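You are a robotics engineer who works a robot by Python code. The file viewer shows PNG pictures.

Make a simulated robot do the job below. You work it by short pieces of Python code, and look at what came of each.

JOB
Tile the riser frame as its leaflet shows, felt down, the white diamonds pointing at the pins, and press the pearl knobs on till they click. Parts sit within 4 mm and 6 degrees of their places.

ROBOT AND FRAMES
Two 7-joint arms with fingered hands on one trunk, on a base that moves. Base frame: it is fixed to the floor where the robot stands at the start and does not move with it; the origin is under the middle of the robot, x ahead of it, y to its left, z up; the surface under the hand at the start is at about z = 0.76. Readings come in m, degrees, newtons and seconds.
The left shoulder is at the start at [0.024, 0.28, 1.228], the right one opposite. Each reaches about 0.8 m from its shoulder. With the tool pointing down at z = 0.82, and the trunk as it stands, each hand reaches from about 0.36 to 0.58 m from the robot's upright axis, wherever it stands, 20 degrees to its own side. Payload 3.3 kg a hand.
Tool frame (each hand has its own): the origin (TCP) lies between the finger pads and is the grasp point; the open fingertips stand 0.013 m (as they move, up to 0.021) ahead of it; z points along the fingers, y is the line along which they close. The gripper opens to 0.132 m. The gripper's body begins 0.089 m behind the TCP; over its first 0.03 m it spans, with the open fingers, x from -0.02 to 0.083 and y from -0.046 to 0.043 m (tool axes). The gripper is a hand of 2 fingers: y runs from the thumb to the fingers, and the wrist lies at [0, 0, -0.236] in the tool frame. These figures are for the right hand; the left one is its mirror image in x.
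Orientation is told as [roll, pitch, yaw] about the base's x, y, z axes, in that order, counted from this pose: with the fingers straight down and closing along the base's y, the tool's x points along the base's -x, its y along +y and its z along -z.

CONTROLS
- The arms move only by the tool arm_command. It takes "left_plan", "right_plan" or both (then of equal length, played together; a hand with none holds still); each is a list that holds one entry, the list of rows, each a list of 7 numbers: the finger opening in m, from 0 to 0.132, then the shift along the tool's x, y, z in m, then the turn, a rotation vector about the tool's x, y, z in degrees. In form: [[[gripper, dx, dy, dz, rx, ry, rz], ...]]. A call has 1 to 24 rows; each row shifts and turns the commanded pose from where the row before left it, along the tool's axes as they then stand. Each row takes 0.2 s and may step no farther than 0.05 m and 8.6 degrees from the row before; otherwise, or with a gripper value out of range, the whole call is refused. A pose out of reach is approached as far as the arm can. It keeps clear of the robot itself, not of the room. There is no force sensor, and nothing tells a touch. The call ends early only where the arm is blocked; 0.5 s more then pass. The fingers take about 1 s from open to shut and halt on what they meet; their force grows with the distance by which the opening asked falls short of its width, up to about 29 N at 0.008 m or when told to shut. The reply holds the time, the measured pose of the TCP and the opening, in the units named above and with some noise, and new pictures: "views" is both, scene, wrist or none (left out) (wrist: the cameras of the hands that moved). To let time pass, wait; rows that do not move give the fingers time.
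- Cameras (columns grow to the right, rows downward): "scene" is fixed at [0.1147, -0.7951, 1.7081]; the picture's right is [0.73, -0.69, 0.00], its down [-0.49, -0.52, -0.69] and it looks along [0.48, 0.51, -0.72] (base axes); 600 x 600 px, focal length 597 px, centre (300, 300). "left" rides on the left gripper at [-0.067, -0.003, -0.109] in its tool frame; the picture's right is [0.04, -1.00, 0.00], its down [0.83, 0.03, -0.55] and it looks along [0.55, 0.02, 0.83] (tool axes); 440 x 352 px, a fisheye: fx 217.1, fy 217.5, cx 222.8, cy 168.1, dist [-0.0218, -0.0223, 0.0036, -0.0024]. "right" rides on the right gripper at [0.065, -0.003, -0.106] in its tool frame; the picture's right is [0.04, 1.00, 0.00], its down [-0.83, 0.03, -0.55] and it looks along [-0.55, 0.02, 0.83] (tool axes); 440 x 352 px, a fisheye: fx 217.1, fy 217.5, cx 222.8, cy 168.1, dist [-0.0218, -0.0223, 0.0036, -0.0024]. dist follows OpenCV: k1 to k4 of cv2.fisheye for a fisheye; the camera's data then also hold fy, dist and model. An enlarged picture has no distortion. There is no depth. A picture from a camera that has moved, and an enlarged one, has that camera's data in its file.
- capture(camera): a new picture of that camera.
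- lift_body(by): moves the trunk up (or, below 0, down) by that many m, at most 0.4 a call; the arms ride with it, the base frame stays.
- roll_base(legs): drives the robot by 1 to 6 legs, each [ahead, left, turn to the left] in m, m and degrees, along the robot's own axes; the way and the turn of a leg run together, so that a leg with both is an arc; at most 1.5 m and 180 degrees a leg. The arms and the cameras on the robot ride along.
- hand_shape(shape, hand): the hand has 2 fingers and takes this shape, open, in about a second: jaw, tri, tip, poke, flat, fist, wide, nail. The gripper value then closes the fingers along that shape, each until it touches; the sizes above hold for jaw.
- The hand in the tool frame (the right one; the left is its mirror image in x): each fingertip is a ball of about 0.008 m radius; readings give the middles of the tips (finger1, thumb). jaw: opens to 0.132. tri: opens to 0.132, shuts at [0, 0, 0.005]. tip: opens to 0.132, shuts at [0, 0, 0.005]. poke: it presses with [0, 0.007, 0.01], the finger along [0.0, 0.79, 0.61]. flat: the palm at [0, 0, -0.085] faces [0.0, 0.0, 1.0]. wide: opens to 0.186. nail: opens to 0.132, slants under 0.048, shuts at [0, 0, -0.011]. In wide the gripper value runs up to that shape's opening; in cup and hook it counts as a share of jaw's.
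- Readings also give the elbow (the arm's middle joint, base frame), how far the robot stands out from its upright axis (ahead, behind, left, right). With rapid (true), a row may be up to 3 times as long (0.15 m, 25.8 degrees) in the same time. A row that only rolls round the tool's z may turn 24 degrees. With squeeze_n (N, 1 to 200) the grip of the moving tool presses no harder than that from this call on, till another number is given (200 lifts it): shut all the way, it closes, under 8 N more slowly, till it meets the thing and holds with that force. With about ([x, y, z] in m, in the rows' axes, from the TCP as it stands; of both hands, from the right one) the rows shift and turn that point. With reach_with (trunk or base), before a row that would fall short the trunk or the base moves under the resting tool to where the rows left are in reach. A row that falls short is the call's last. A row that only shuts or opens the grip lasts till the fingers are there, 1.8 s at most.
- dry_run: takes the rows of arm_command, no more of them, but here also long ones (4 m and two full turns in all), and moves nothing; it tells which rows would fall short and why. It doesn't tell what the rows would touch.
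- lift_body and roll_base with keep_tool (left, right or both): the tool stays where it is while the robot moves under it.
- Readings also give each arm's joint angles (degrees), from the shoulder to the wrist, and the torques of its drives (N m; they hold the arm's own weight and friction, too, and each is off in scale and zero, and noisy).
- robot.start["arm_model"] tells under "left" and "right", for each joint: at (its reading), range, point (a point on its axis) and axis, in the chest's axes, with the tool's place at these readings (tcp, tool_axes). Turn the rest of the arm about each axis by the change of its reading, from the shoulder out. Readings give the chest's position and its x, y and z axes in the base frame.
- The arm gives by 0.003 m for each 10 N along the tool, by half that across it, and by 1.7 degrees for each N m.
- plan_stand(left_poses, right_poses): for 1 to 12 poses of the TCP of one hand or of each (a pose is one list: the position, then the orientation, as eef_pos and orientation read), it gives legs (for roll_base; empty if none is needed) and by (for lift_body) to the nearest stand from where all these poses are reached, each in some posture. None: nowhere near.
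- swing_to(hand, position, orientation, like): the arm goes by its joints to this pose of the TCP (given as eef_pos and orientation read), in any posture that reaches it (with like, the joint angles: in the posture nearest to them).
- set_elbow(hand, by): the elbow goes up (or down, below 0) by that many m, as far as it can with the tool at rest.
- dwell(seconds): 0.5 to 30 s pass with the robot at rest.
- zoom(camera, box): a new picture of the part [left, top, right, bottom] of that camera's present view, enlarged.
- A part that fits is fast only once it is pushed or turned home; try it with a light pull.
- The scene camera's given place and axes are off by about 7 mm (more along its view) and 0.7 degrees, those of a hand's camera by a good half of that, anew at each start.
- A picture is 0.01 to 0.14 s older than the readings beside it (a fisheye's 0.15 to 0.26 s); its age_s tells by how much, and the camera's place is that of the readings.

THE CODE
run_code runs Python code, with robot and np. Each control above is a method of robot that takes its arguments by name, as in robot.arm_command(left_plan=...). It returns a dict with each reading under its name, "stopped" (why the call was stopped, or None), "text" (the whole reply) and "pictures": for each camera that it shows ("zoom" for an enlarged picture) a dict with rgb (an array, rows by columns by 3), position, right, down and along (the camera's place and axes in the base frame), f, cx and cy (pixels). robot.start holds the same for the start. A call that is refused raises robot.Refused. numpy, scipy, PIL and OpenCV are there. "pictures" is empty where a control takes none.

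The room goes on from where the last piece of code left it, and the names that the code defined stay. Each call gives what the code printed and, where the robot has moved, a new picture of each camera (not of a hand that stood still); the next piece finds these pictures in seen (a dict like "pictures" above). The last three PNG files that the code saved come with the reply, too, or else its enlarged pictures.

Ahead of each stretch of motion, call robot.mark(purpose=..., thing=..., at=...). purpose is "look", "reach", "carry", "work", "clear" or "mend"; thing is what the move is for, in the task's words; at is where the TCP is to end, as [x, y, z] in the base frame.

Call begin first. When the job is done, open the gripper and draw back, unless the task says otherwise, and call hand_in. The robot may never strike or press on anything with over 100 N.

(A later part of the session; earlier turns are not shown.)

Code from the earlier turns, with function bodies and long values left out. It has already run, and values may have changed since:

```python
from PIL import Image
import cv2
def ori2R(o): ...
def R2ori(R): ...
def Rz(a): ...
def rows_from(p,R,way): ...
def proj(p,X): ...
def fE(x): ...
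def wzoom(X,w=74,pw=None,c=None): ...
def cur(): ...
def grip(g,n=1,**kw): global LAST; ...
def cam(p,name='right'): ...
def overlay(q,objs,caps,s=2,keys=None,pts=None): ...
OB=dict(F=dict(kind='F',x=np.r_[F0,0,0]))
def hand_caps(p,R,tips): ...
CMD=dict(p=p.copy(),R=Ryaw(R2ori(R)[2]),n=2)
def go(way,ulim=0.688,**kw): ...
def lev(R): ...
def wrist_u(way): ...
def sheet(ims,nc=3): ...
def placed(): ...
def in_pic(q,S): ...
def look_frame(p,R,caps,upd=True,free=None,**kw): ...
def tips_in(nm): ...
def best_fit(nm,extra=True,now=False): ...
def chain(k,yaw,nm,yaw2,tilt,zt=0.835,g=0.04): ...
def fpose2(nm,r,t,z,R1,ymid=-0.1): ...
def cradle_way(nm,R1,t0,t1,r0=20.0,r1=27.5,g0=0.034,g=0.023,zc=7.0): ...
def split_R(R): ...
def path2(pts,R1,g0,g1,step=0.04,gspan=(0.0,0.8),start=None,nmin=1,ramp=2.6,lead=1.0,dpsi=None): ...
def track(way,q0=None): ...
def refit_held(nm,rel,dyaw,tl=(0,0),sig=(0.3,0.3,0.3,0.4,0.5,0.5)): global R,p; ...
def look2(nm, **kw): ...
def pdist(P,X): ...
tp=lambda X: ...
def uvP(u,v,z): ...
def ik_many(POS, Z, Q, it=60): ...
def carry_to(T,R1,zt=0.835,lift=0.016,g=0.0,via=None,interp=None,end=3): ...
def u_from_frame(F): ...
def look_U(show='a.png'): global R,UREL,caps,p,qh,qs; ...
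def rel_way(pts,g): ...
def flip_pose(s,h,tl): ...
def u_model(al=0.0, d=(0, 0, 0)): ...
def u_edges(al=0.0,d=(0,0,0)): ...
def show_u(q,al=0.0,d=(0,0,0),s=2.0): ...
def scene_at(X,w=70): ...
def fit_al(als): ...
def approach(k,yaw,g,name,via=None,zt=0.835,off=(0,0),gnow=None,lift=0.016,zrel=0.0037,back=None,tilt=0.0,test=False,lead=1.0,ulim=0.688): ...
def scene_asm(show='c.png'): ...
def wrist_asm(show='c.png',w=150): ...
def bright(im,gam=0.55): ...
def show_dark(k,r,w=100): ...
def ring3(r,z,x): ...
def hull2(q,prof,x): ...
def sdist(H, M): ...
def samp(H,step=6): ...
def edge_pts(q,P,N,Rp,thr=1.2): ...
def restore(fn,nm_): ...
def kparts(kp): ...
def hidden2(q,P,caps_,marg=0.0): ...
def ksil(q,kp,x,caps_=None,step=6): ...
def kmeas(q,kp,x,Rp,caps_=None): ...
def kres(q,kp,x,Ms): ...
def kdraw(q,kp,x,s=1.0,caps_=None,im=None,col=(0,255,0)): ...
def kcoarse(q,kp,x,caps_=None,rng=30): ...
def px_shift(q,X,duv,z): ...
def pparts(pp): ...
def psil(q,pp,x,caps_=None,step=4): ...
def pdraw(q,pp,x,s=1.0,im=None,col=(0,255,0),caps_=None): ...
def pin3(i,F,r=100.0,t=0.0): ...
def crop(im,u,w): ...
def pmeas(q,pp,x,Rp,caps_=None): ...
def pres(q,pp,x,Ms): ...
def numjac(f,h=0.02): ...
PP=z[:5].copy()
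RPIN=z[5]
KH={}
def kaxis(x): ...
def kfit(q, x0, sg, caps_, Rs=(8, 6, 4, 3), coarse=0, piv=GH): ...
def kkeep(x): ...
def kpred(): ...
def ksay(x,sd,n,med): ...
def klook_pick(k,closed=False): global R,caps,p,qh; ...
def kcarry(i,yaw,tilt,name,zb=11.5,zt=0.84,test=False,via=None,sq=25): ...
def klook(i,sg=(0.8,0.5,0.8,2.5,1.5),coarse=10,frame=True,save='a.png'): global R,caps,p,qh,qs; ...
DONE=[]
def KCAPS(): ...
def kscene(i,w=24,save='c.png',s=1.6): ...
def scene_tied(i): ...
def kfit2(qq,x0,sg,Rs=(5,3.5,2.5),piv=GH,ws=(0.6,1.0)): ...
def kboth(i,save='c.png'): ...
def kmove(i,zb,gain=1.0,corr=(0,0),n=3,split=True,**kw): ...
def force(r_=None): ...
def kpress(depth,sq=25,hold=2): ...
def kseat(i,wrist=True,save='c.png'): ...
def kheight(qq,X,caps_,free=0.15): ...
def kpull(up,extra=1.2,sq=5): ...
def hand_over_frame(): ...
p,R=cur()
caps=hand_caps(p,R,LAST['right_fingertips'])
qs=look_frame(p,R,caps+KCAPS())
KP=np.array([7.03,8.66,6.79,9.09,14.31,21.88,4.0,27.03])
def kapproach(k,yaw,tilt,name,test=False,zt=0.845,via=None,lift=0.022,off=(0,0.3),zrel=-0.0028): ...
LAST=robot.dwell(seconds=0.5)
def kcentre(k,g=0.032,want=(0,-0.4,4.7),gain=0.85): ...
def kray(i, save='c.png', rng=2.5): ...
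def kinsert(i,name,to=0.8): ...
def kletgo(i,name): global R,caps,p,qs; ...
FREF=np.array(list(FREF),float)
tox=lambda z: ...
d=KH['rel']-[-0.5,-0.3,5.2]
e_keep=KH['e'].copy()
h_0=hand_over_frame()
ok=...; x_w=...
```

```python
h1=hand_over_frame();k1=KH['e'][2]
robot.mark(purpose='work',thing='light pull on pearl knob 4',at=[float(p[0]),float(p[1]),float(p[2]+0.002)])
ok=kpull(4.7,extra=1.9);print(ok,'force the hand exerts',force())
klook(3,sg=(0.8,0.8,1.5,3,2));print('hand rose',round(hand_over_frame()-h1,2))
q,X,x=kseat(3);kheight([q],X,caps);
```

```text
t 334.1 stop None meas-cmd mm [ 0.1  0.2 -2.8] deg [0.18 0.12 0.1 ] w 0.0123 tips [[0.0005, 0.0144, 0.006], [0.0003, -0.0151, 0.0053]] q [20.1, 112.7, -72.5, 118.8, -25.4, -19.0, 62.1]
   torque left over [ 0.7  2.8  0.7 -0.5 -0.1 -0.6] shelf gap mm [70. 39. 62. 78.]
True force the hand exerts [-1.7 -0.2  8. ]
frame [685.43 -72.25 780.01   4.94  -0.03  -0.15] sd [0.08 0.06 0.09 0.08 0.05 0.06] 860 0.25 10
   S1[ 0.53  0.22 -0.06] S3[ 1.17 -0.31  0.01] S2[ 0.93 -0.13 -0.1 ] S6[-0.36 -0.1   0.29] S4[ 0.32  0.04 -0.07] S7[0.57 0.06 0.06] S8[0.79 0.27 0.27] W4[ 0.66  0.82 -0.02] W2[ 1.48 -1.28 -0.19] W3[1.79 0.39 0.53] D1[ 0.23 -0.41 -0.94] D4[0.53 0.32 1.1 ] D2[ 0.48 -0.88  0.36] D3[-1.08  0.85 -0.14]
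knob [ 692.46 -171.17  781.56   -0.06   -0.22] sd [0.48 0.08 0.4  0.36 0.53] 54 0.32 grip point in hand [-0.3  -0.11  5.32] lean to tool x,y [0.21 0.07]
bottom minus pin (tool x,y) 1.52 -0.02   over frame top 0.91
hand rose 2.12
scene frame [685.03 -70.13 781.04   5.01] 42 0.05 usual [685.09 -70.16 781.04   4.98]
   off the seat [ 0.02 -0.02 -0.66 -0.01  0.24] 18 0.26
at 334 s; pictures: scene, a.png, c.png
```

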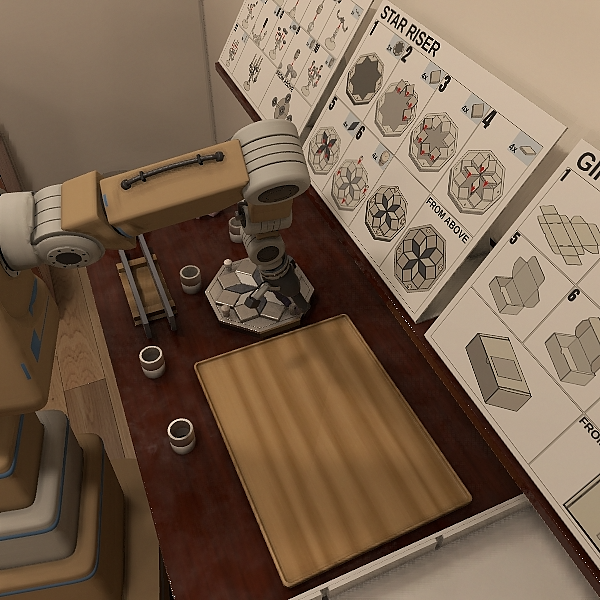

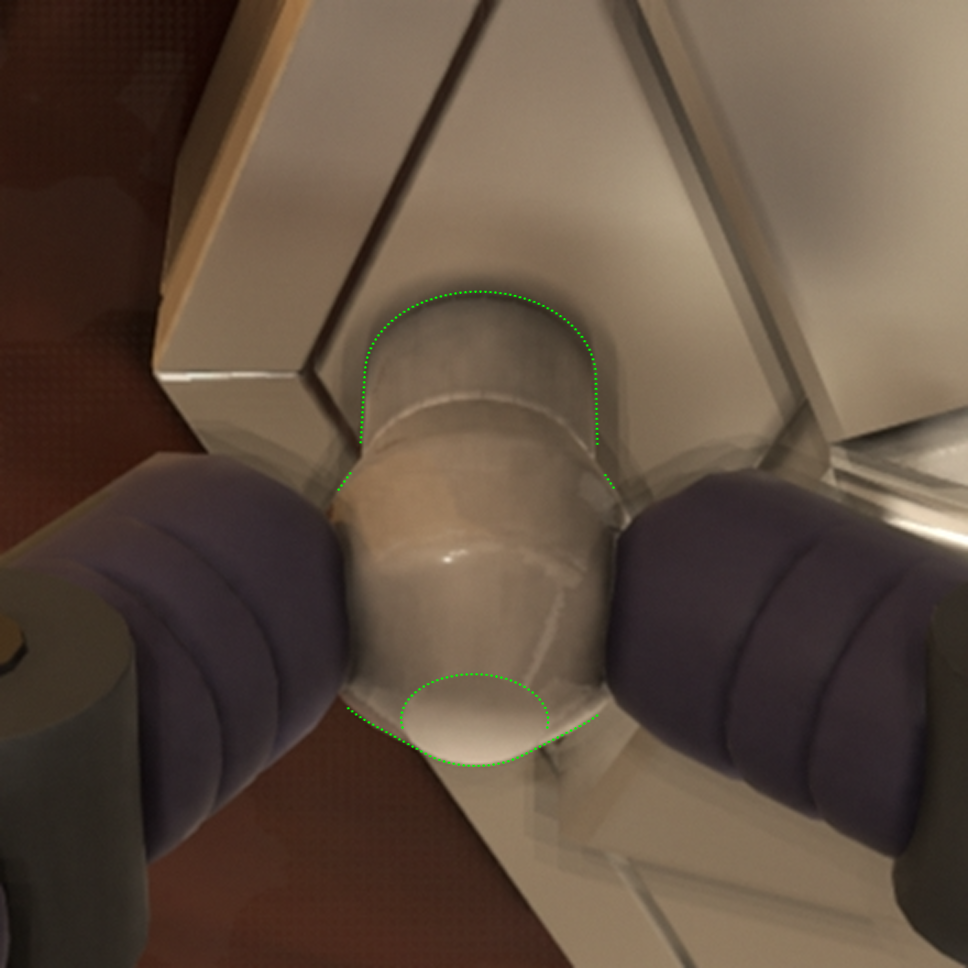

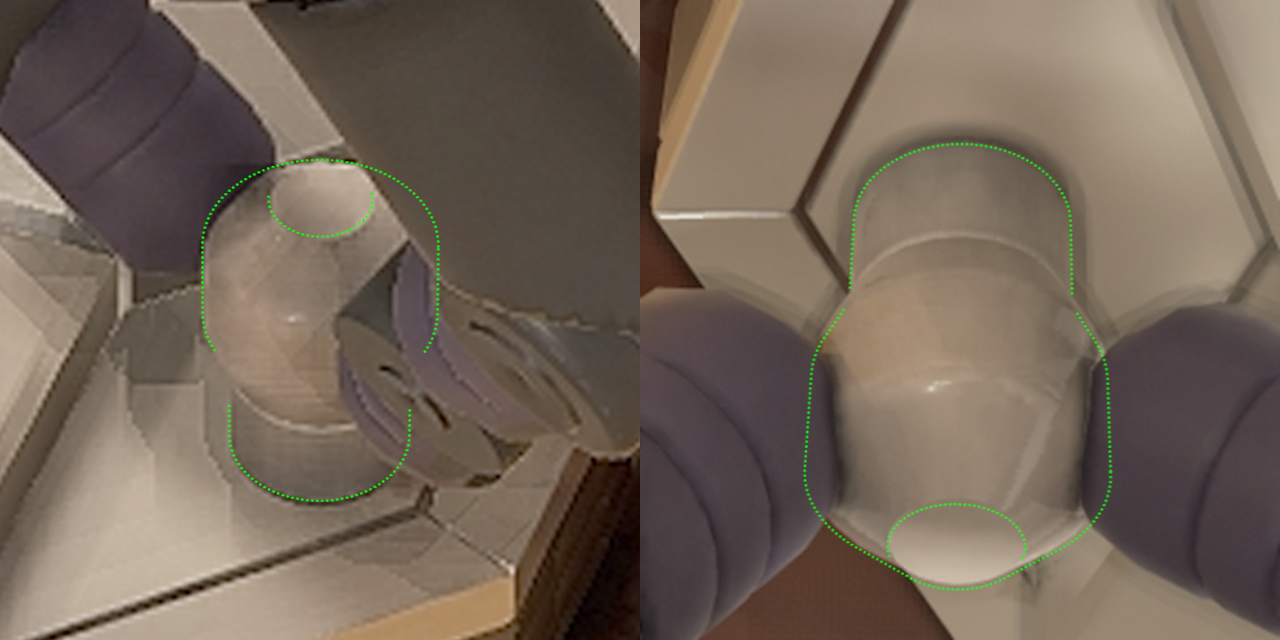

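```python
robot.mark(purpose='clear',thing='pearl knob 4 and the finished riser frame',at=[0.57,-0.18,0.92])
grip(0.030);DONE.append(3)
p,R=cur();caps=hand_caps(p,R,LAST['right_fingertips'])
p0,R0=CMD['p'].copy(),CMD['R'].copy();s0=p0+[0,0,0.028];T=np.array([0.57,-0.18,0.92]);R1=ori2R([0,-16,35])
way=[(0.030,p0+[0,0,0.010],R0),(0.030,s0,R0)]+path2([s0+[-0.02,-0.002,0.025],T],R1,0.030,0.11,start=(s0,R0),step=0.04,gspan=(0.2,0.9))+[(0.11,T,R1)]*3
print(len(way),wrist_u(way).round(3),robot.dry_run(right_plan=[rows_from(p0,R0,way)])['text'].split('\n')[0]);track(way)
print(np.array([w[1] for w in way]).round(3).tolist())
```

```text
grip t 335.1 None w 0.0296 [[0.0, 0.0236, 0.0048], [0.0009, -0.0239, 0.005]]
Traceback (most recent call last):
  File "code266", line 6, in <module>
    print(len(way),wrist_u(way).round(3),robot.dry_run(right_plan=[rows_from(p0,R0,way)])['text'].split('\n')[0]);track(way)
                                         ~~~~~~~~~~~~~^^^^^^^^^^^^^^^^^^^^^^^^^^^^^^^^^^^
Refused: the rows must be a list of 1 to 24 entries
at 335 s; pictures: scene, right
```

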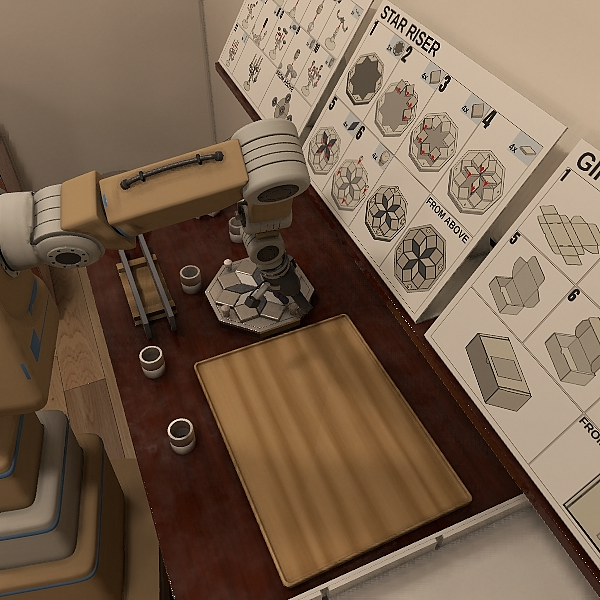

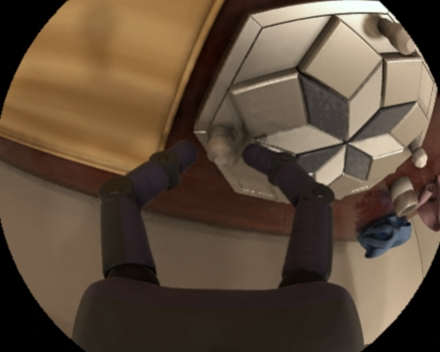

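```python
print(len(way),len(rows_from(p0,R0,way)),p0,R2ori(R0),R2ori(R1))
print(np.array([np.r_[w[0],w[1],R2ori(w[2])] for w in way]).round(3))
```

```text
44 44 [ 0.6904 -0.1714  0.8086] [0. 0. 0.] [  0. -16.  35.]
[[  0.03    0.69   -0.171   0.819   0.      0.      0.   ]
 [  0.03    0.69   -0.171   0.837   0.      0.      0.   ]
 [  0.03    0.69   -0.171   0.838   1.317 -19.107   0.171]
 [  0.03    0.688  -0.172   0.84    1.536 -19.374   1.056]
 [  0.03    0.686  -0.172   0.843   1.746 -19.652   1.94 ]
 [  0.03    0.683  -0.172   0.847   1.949 -19.942   2.825]
 [  0.03    0.681  -0.172   0.85    2.142 -20.244   3.711]
 [  0.03    0.678  -0.173   0.853   2.326 -20.556   4.596]
 [  0.03    0.676  -0.173   0.856   2.501 -20.879   5.483]
 [  0.03    0.673  -0.173   0.859   2.666 -21.213   6.369]
 [  0.032   0.67   -0.173   0.862   2.821 -21.556   7.257]
 [  0.035   0.667  -0.174   0.865   2.965 -21.91    8.145]
 [  0.038   0.664  -0.174   0.867   3.099 -22.274   9.034]
 [  0.041   0.661  -0.174   0.87    3.222 -22.647   9.924]
 [  0.044   0.658  -0.174   0.872   3.333 -23.03   10.815]
 [  0.047   0.655  -0.175   0.875   3.433 -23.422  11.708]
 [  0.05    0.652  -0.175   0.877   3.52  -23.822  12.602]
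 [  0.054   0.649  -0.175   0.88    3.595 -24.231  13.498]
 [  0.057   0.645  -0.175   0.882   3.658 -24.649  14.396]
 [  0.06    0.642  -0.176   0.885   3.707 -25.074  15.295]
 [  0.063   0.639  -0.176   0.887   3.743 -25.507  16.198]
 [  0.066   0.636  -0.176   0.889   3.766 -25.947  17.103]
 [  0.069   0.632  -0.176   0.892   3.774 -26.394  18.01 ]
 [  0.072   0.629  -0.177   0.894   3.768 -26.848  18.921]
 [  0.075   0.625  -0.177   0.896   3.747 -27.309  19.835]
 [  0.078   0.622  -0.177   0.898   3.712 -27.776  20.753]
 [  0.081   0.618  -0.177   0.9     3.66  -28.248  21.675]
 [  0.084   0.615  -0.177   0.902   3.593 -28.726  22.601]
 [  0.087   0.611  -0.178   0.904   3.51  -29.209  23.532]
 [  0.09    0.608  -0.178   0.906   3.411 -29.697  24.467]
 [  0.094   0.604  -0.178   0.907   3.294 -30.189  25.408]
 [  0.097   0.601  -0.178   0.909   3.16  -30.685  26.355]
 [  0.1     0.597  -0.179   0.911   3.008 -31.185  27.307]
 [  0.103   0.593  -0.179   0.912   2.839 -31.688  28.266]
 [  0.106   0.589  -0.179   0.914   2.651 -32.194  29.232]
 [  0.109   0.586  -0.179   0.915   2.443 -32.702  30.206]
 [  0.11    0.582  -0.179   0.916   2.217 -33.213  31.186]
 [  0.11    0.578  -0.18    0.918   1.971 -33.725  32.175]
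 [  0.11    0.574  -0.18    0.919   1.704 -34.238  33.173]
 [  0.11    0.571  -0.18    0.92    1.417 -34.752  34.18 ]
 [  0.11    0.57   -0.18    0.92    1.304 -34.945  34.559]
 [  0.11    0.57   -0.18    0.92    0.    -16.     35.   ]
 [  0.11    0.57   -0.18    0.92    0.    -16.     35.   ]
 [  0.11    0.57   -0.18    0.92    0.    -16.     35.   ]]
at 335 s; pictures: none, as the robot has not moved
```

```python
R0=np.diag([-1.0,1.0,-1.0])
print(R2ori(cur()[1]).round(2),LAST['right_orientation'],R2ori(CMD['R']).round(2))
pa,Ra_=CMD['p'].copy(),CMD['R'].copy();s0=pa+[0,0,0.028];T=np.array([0.57,-0.18,0.92]);R1=ori2R([0,-16,35])
way=[(0.030,pa+[0,0,0.010],Ra_),(0.030,s0,Ra_)]+path2([s0+[-0.02,-0.002,0.025],T],R1,0.030,0.11,start=(s0,Ra_),step=0.04,gspan=(0.2,0.9))+[(0.11,T,R1)]*3
print(len(way),wrist_u(way).round(3),robot.dry_run(right_plan=[rows_from(pa,Ra_,way)])['text'].split('\n')[0]);track(way)
print(np.array([np.r_[w[0],w[1],R2ori(w[2])] for w in way]).round(3))
```

```text
[  0.27 -19.12   2.95] [0.2, -19.0, 2.9] [  0.08 -18.98   2.99]
11 [0.637 0.637 0.635 0.625 0.606 0.584 0.568 0.56  0.56  0.56  0.56 ] right hand would fall short: row 8 (row 8: joint 2, 4 at its end (1 is at the shoulder); short by 0.005 m and 1.0 degrees; the last pose is in reach with the trunk moved by 0.05 m; with reach_with the robot looks for a place from which the rows are in reach)
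least shelf gaps [60. 40. 64. 81.] at rows [1 0 0 0] end [ 14.  146.5 -86.3 144.    0.1  -3.3  24.6] [138. 137. 167. 197.]
[[  0.03    0.69   -0.171   0.819   0.079 -18.981   2.992]
 [  0.03    0.69   -0.171   0.837   0.079 -18.981   2.992]
 [  0.03    0.683  -0.172   0.847  -0.159 -18.338   7.03 ]
 [  0.037   0.665  -0.174   0.866  -0.359 -17.446  13.459]
 [  0.064   0.637  -0.176   0.888  -0.38  -16.748  19.859]
 [  0.092   0.606  -0.178   0.906  -0.27  -16.269  26.24 ]
 [  0.11    0.582  -0.179   0.916  -0.081 -16.028  32.612]
 [  0.11    0.57   -0.18    0.92    0.    -16.     35.   ]
 [  0.11    0.57   -0.18    0.92   -0.    -16.     35.   ]
 [  0.11    0.57   -0.18    0.92   -0.    -16.     35.   ]
 [  0.11    0.57   -0.18    0.92   -0.    -16.     35.   ]]
at 335 s; pictures: scene
```

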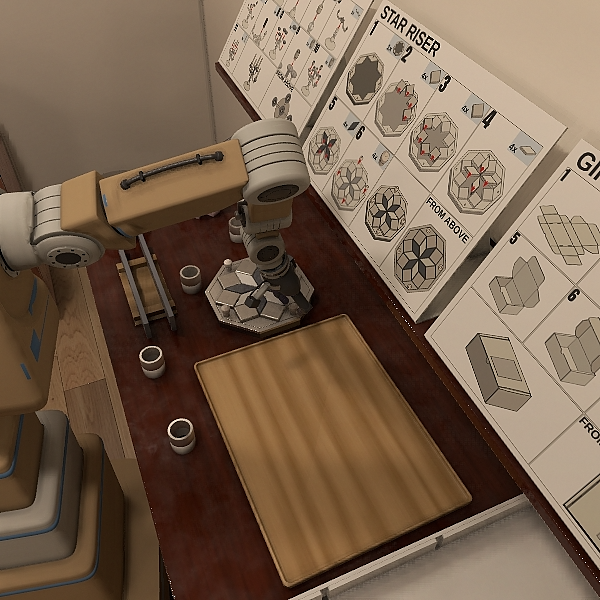

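```python
T=np.array([0.595,-0.165,0.92]);R1=ori2R([0,-11,35])
way=[(0.030,pa+[0,0,0.010],Ra_),(0.030,s0,Ra_)]+path2([s0+[-0.02,0.0,0.025],T],R1,0.030,0.11,start=(s0,Ra_),step=0.04,gspan=(0.2,0.9))+[(0.11,T,R1)]*3
t=robot.dry_run(right_plan=[rows_from(pa,Ra_,way)])['text'].split('\n')[0];print(len(way),wrist_u(way).round(3),t);track(way)
if 'every row' in t and wrist_u(way).max()<0.66:
    robot.mark(purpose='clear',thing='the finished riser frame',at=[float(v) for v in T])
    ok=go(way,far=True);print(ok)
    p,R=cur();caps=hand_caps(p,R,LAST['right_fingertips'])
    qa=cam(wzoom(np.r_[FREF[:2]/1000,0.79],230));Image.fromarray(cv2.resize(qa['rgb'],None,fx=2.4,fy=2.4,interpolation=cv2.INTER_CUBIC)).save('a.png')
```

```text
11 [0.637 0.637 0.637 0.632 0.619 0.605 0.596 0.59  0.59  0.59  0.59 ] every row is in reach
least shelf gaps [58. 40. 64. 81.] at rows [2 0 0 0] end [ 26.9 139.1 -69.1 138.7 -29.1   2.2  36.3] [112. 115. 145. 174.]
t 337.4 stop None meas-cmd mm [ 0.6 -0.8  0.1] deg [-0.1   0.14  0.1 ] w 0.1073 tips [[-0.0003, 0.0623, 0.0048], [0.0, -0.0636, 0.0035]] q [25.6, 140.6, -69.8, 138.9, -27.1, 2.9, 35.6]
   torque left over [ 0.4 -0.2  0.   0.  -0.1 -0. ] shelf gap mm [114. 118. 149. 180.]
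True
at 337 s; pictures: scene, right, a.png
```

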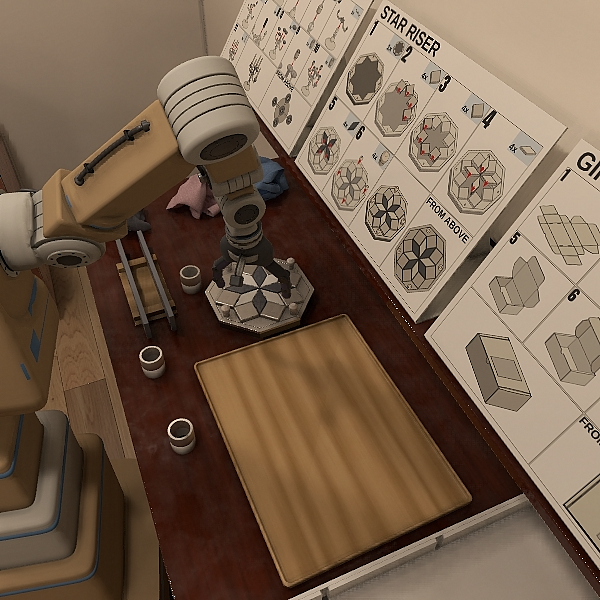

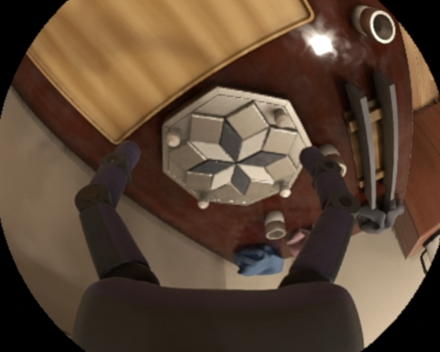

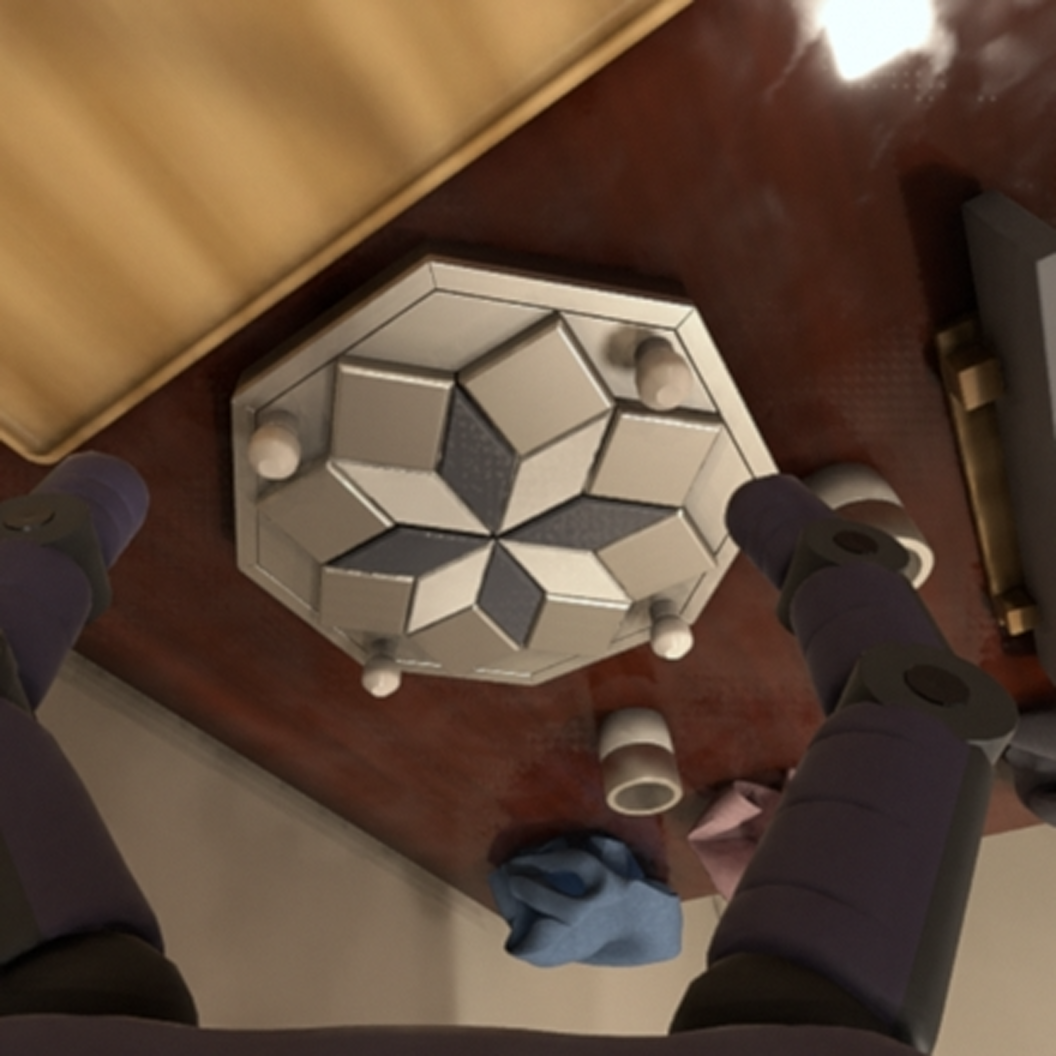

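```python
free={k:np.array([1.5,1.5,2.0]) for k in placed()}
qs=look_frame(p,R,caps+KCAPS(),free=free)
rr={k:OB[k]['now3'] for k in placed()};print('largest offset mm',round(max(np.hypot(*v[:2]) for v in rr.values()),2),'largest turn deg',round(max(abs(v[2]) for v in rr.values()),2),len(rr))
Fw=OB['F']['x'];ims=[]
for i in range(4):
    X=pin3(i,Fw,RPIN);qw=cam(wzoom((X+[0,0,13])/1000,40));print('knob on pin',i,end='');kheight([qw],X,caps)
    ims.append(cv2.resize(kdraw(qw,KP,np.r_[X+[0,0,PP[1]-0.3],0,0],1.0,caps),(330,330)))
# the tile tops, seen as from straight above
g_=np.linspace(-125,125,660);GX,GY=np.meshgrid(g_,-g_);P3=(Fw[:3]+np.stack([GX,GY,np.full_like(GX,8.7)],-1)@Rz(Fw[3]).T)/1000
top=np.zeros((660,660,3),np.uint8);best_=np.full((660,660),1e9)
for cx_ in (-70,0,70):
    for cy_ in (-70,0,70):
        qq=cam(wzoom((Fw[:3]+Rz(Fw[3])@[cx_,cy_,8.7])/1000,100));uv=proj(qq,P3)-0.5;dd=np.abs(uv-220).max(-1)
        im=cv2.remap(qq['rgb'],uv[...,0].astype(np.float32),uv[...,1].astype(np.float32),cv2.INTER_CUBIC);m_=(dd<best_)&(dd<218);top[m_]=im[m_];best_[m_]=dd[m_]
lf=cv2.resize(robot.zoom(camera='scene',box=[370,205,470,305])['pictures']['zoom']['rgb'],(660,660))
Image.fromarray(np.vstack([np.hstack([top,lf]),np.hstack(ims)])).save('a.png')
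now_=robot.capture(camera='scene')['pictures']['scene']['rgb']
Image.fromarray(np.hstack([robot.start['pictures']['scene']['rgb'],now_])).save('b.png')
Image.fromarray(cv2.resize(robot.zoom(camera='scene',box=[198,230,322,354])['pictures']['zoom']['rgb'],(1000,1000),interpolation=cv2.INTER_CUBIC)).save('c.png')
```

```text
frame [685.66 -72.35 781.76   4.84  -0.05  -0.07] sd [0.09 0.09 0.16 0.12 0.08 0.08] 1115 0.27 6
   S1[-0.24  0.63  0.24] S3[ 1.91 -0.76  0.  ] S2[ 1.11 -0.22 -0.07] S6[-0.61 -0.23  0.4 ] S4[ 0.12 -1.13 -0.06] S7[ 0.53 -0.5  -0.31] S8[1.5  0.54 0.55] S5[ 0.15 -0.69 -0.16] W4[2.5  0.36 1.13] W2[ 1.55 -1.34 -0.81] W3[1.32 0.41 0.64] W1[0.55 0.67 0.63] D1[ 0.48 -0.17 -2.57] D4[ 0.33  0.59 -0.12] D2[ 0.08 -0.33  1.01] D3[-1.15  0.86 -1.03]
largest offset mm 2.52 largest turn deg 2.57 16
knob on pin 0   off the seat [ 0.   -0.03 -0.53 -0.27  0.26] 55 0.54
knob on pin 1   off the seat [-0.01 -0.01 -0.63 -0.56  0.28] 67 0.45
knob on pin 2   off the seat [ 0.13 -0.03 -0.87 -0.29 -0.12] 103 0.31
knob on pin 3   off the seat [-0.03  0.03 -0.76 -0.05  0.24] 77 0.4
at 337 s; pictures: a.png, b.png, c.png
```

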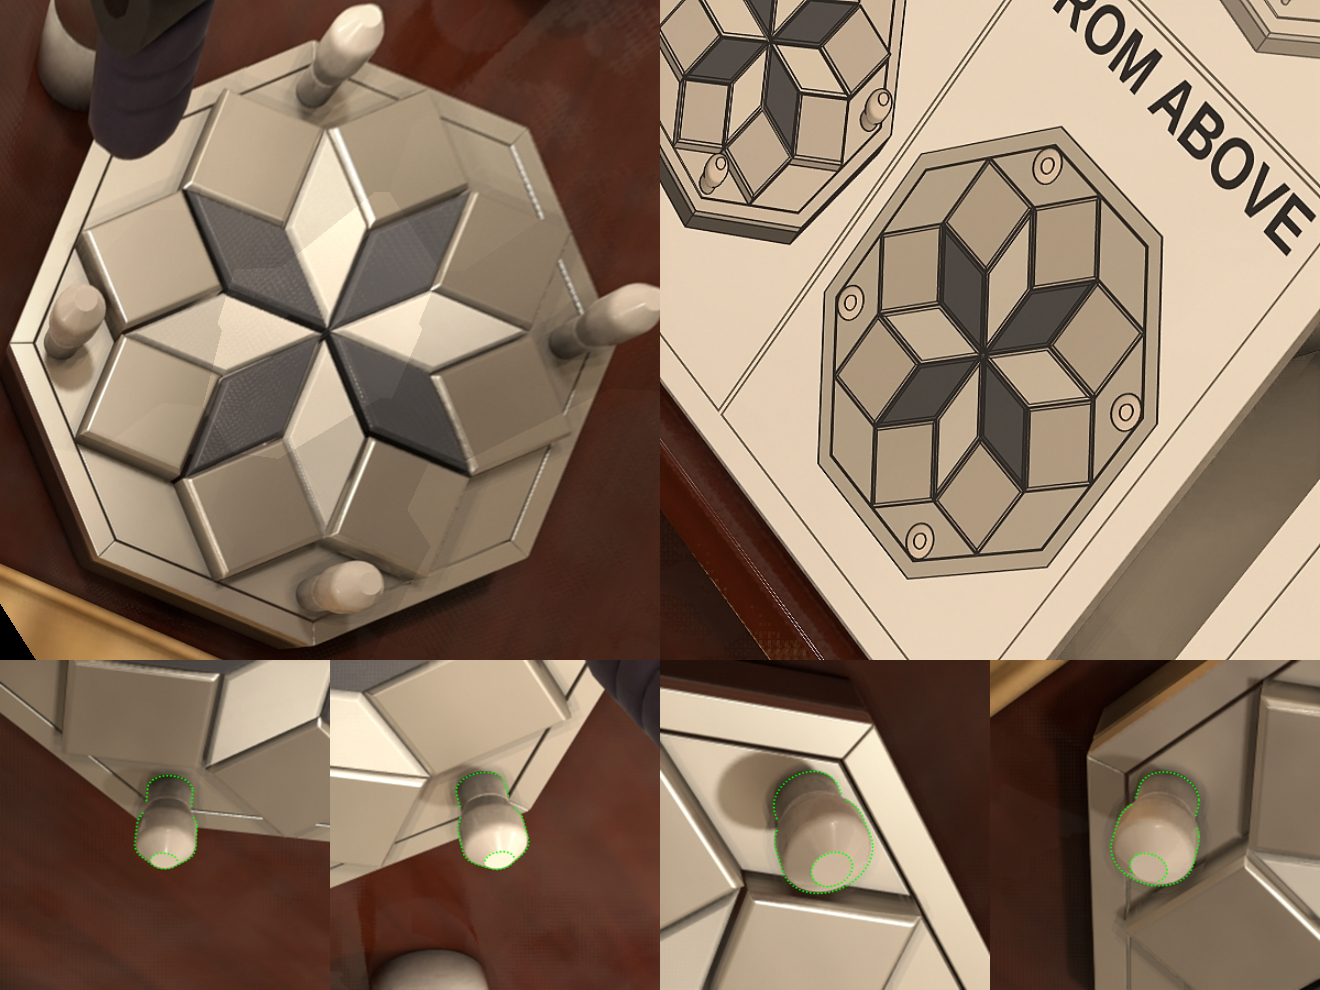

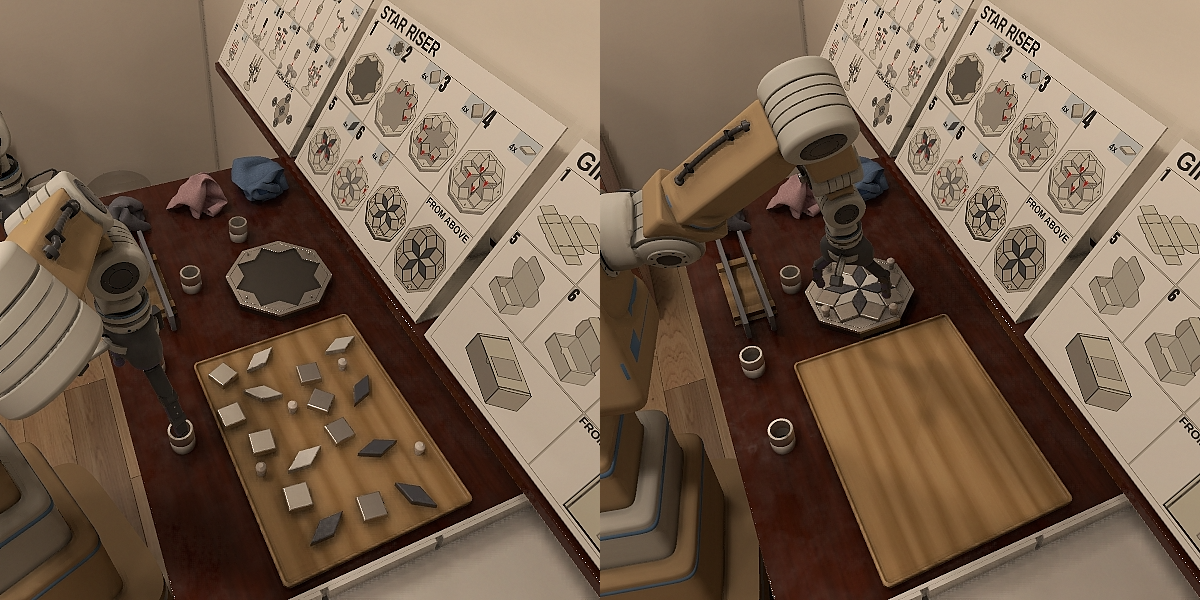

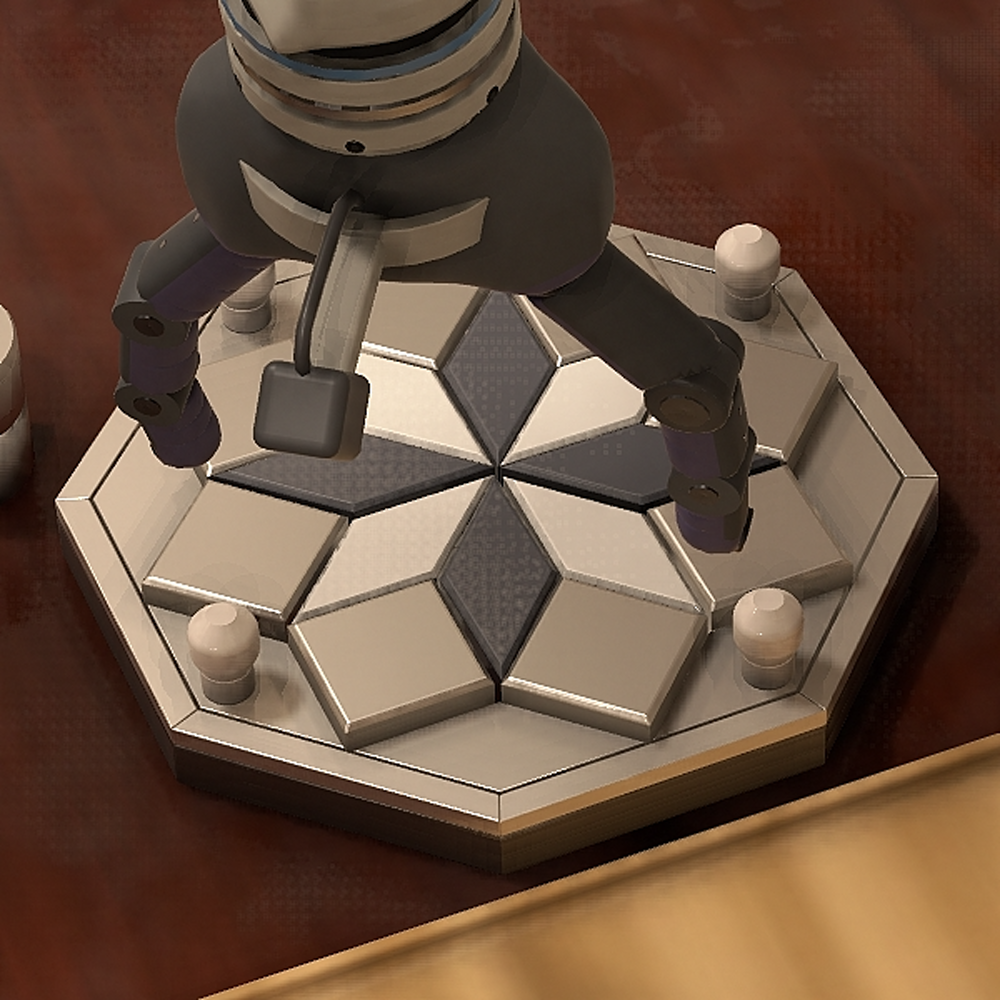

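Request:
hand_in()

```text
Handed in.
```

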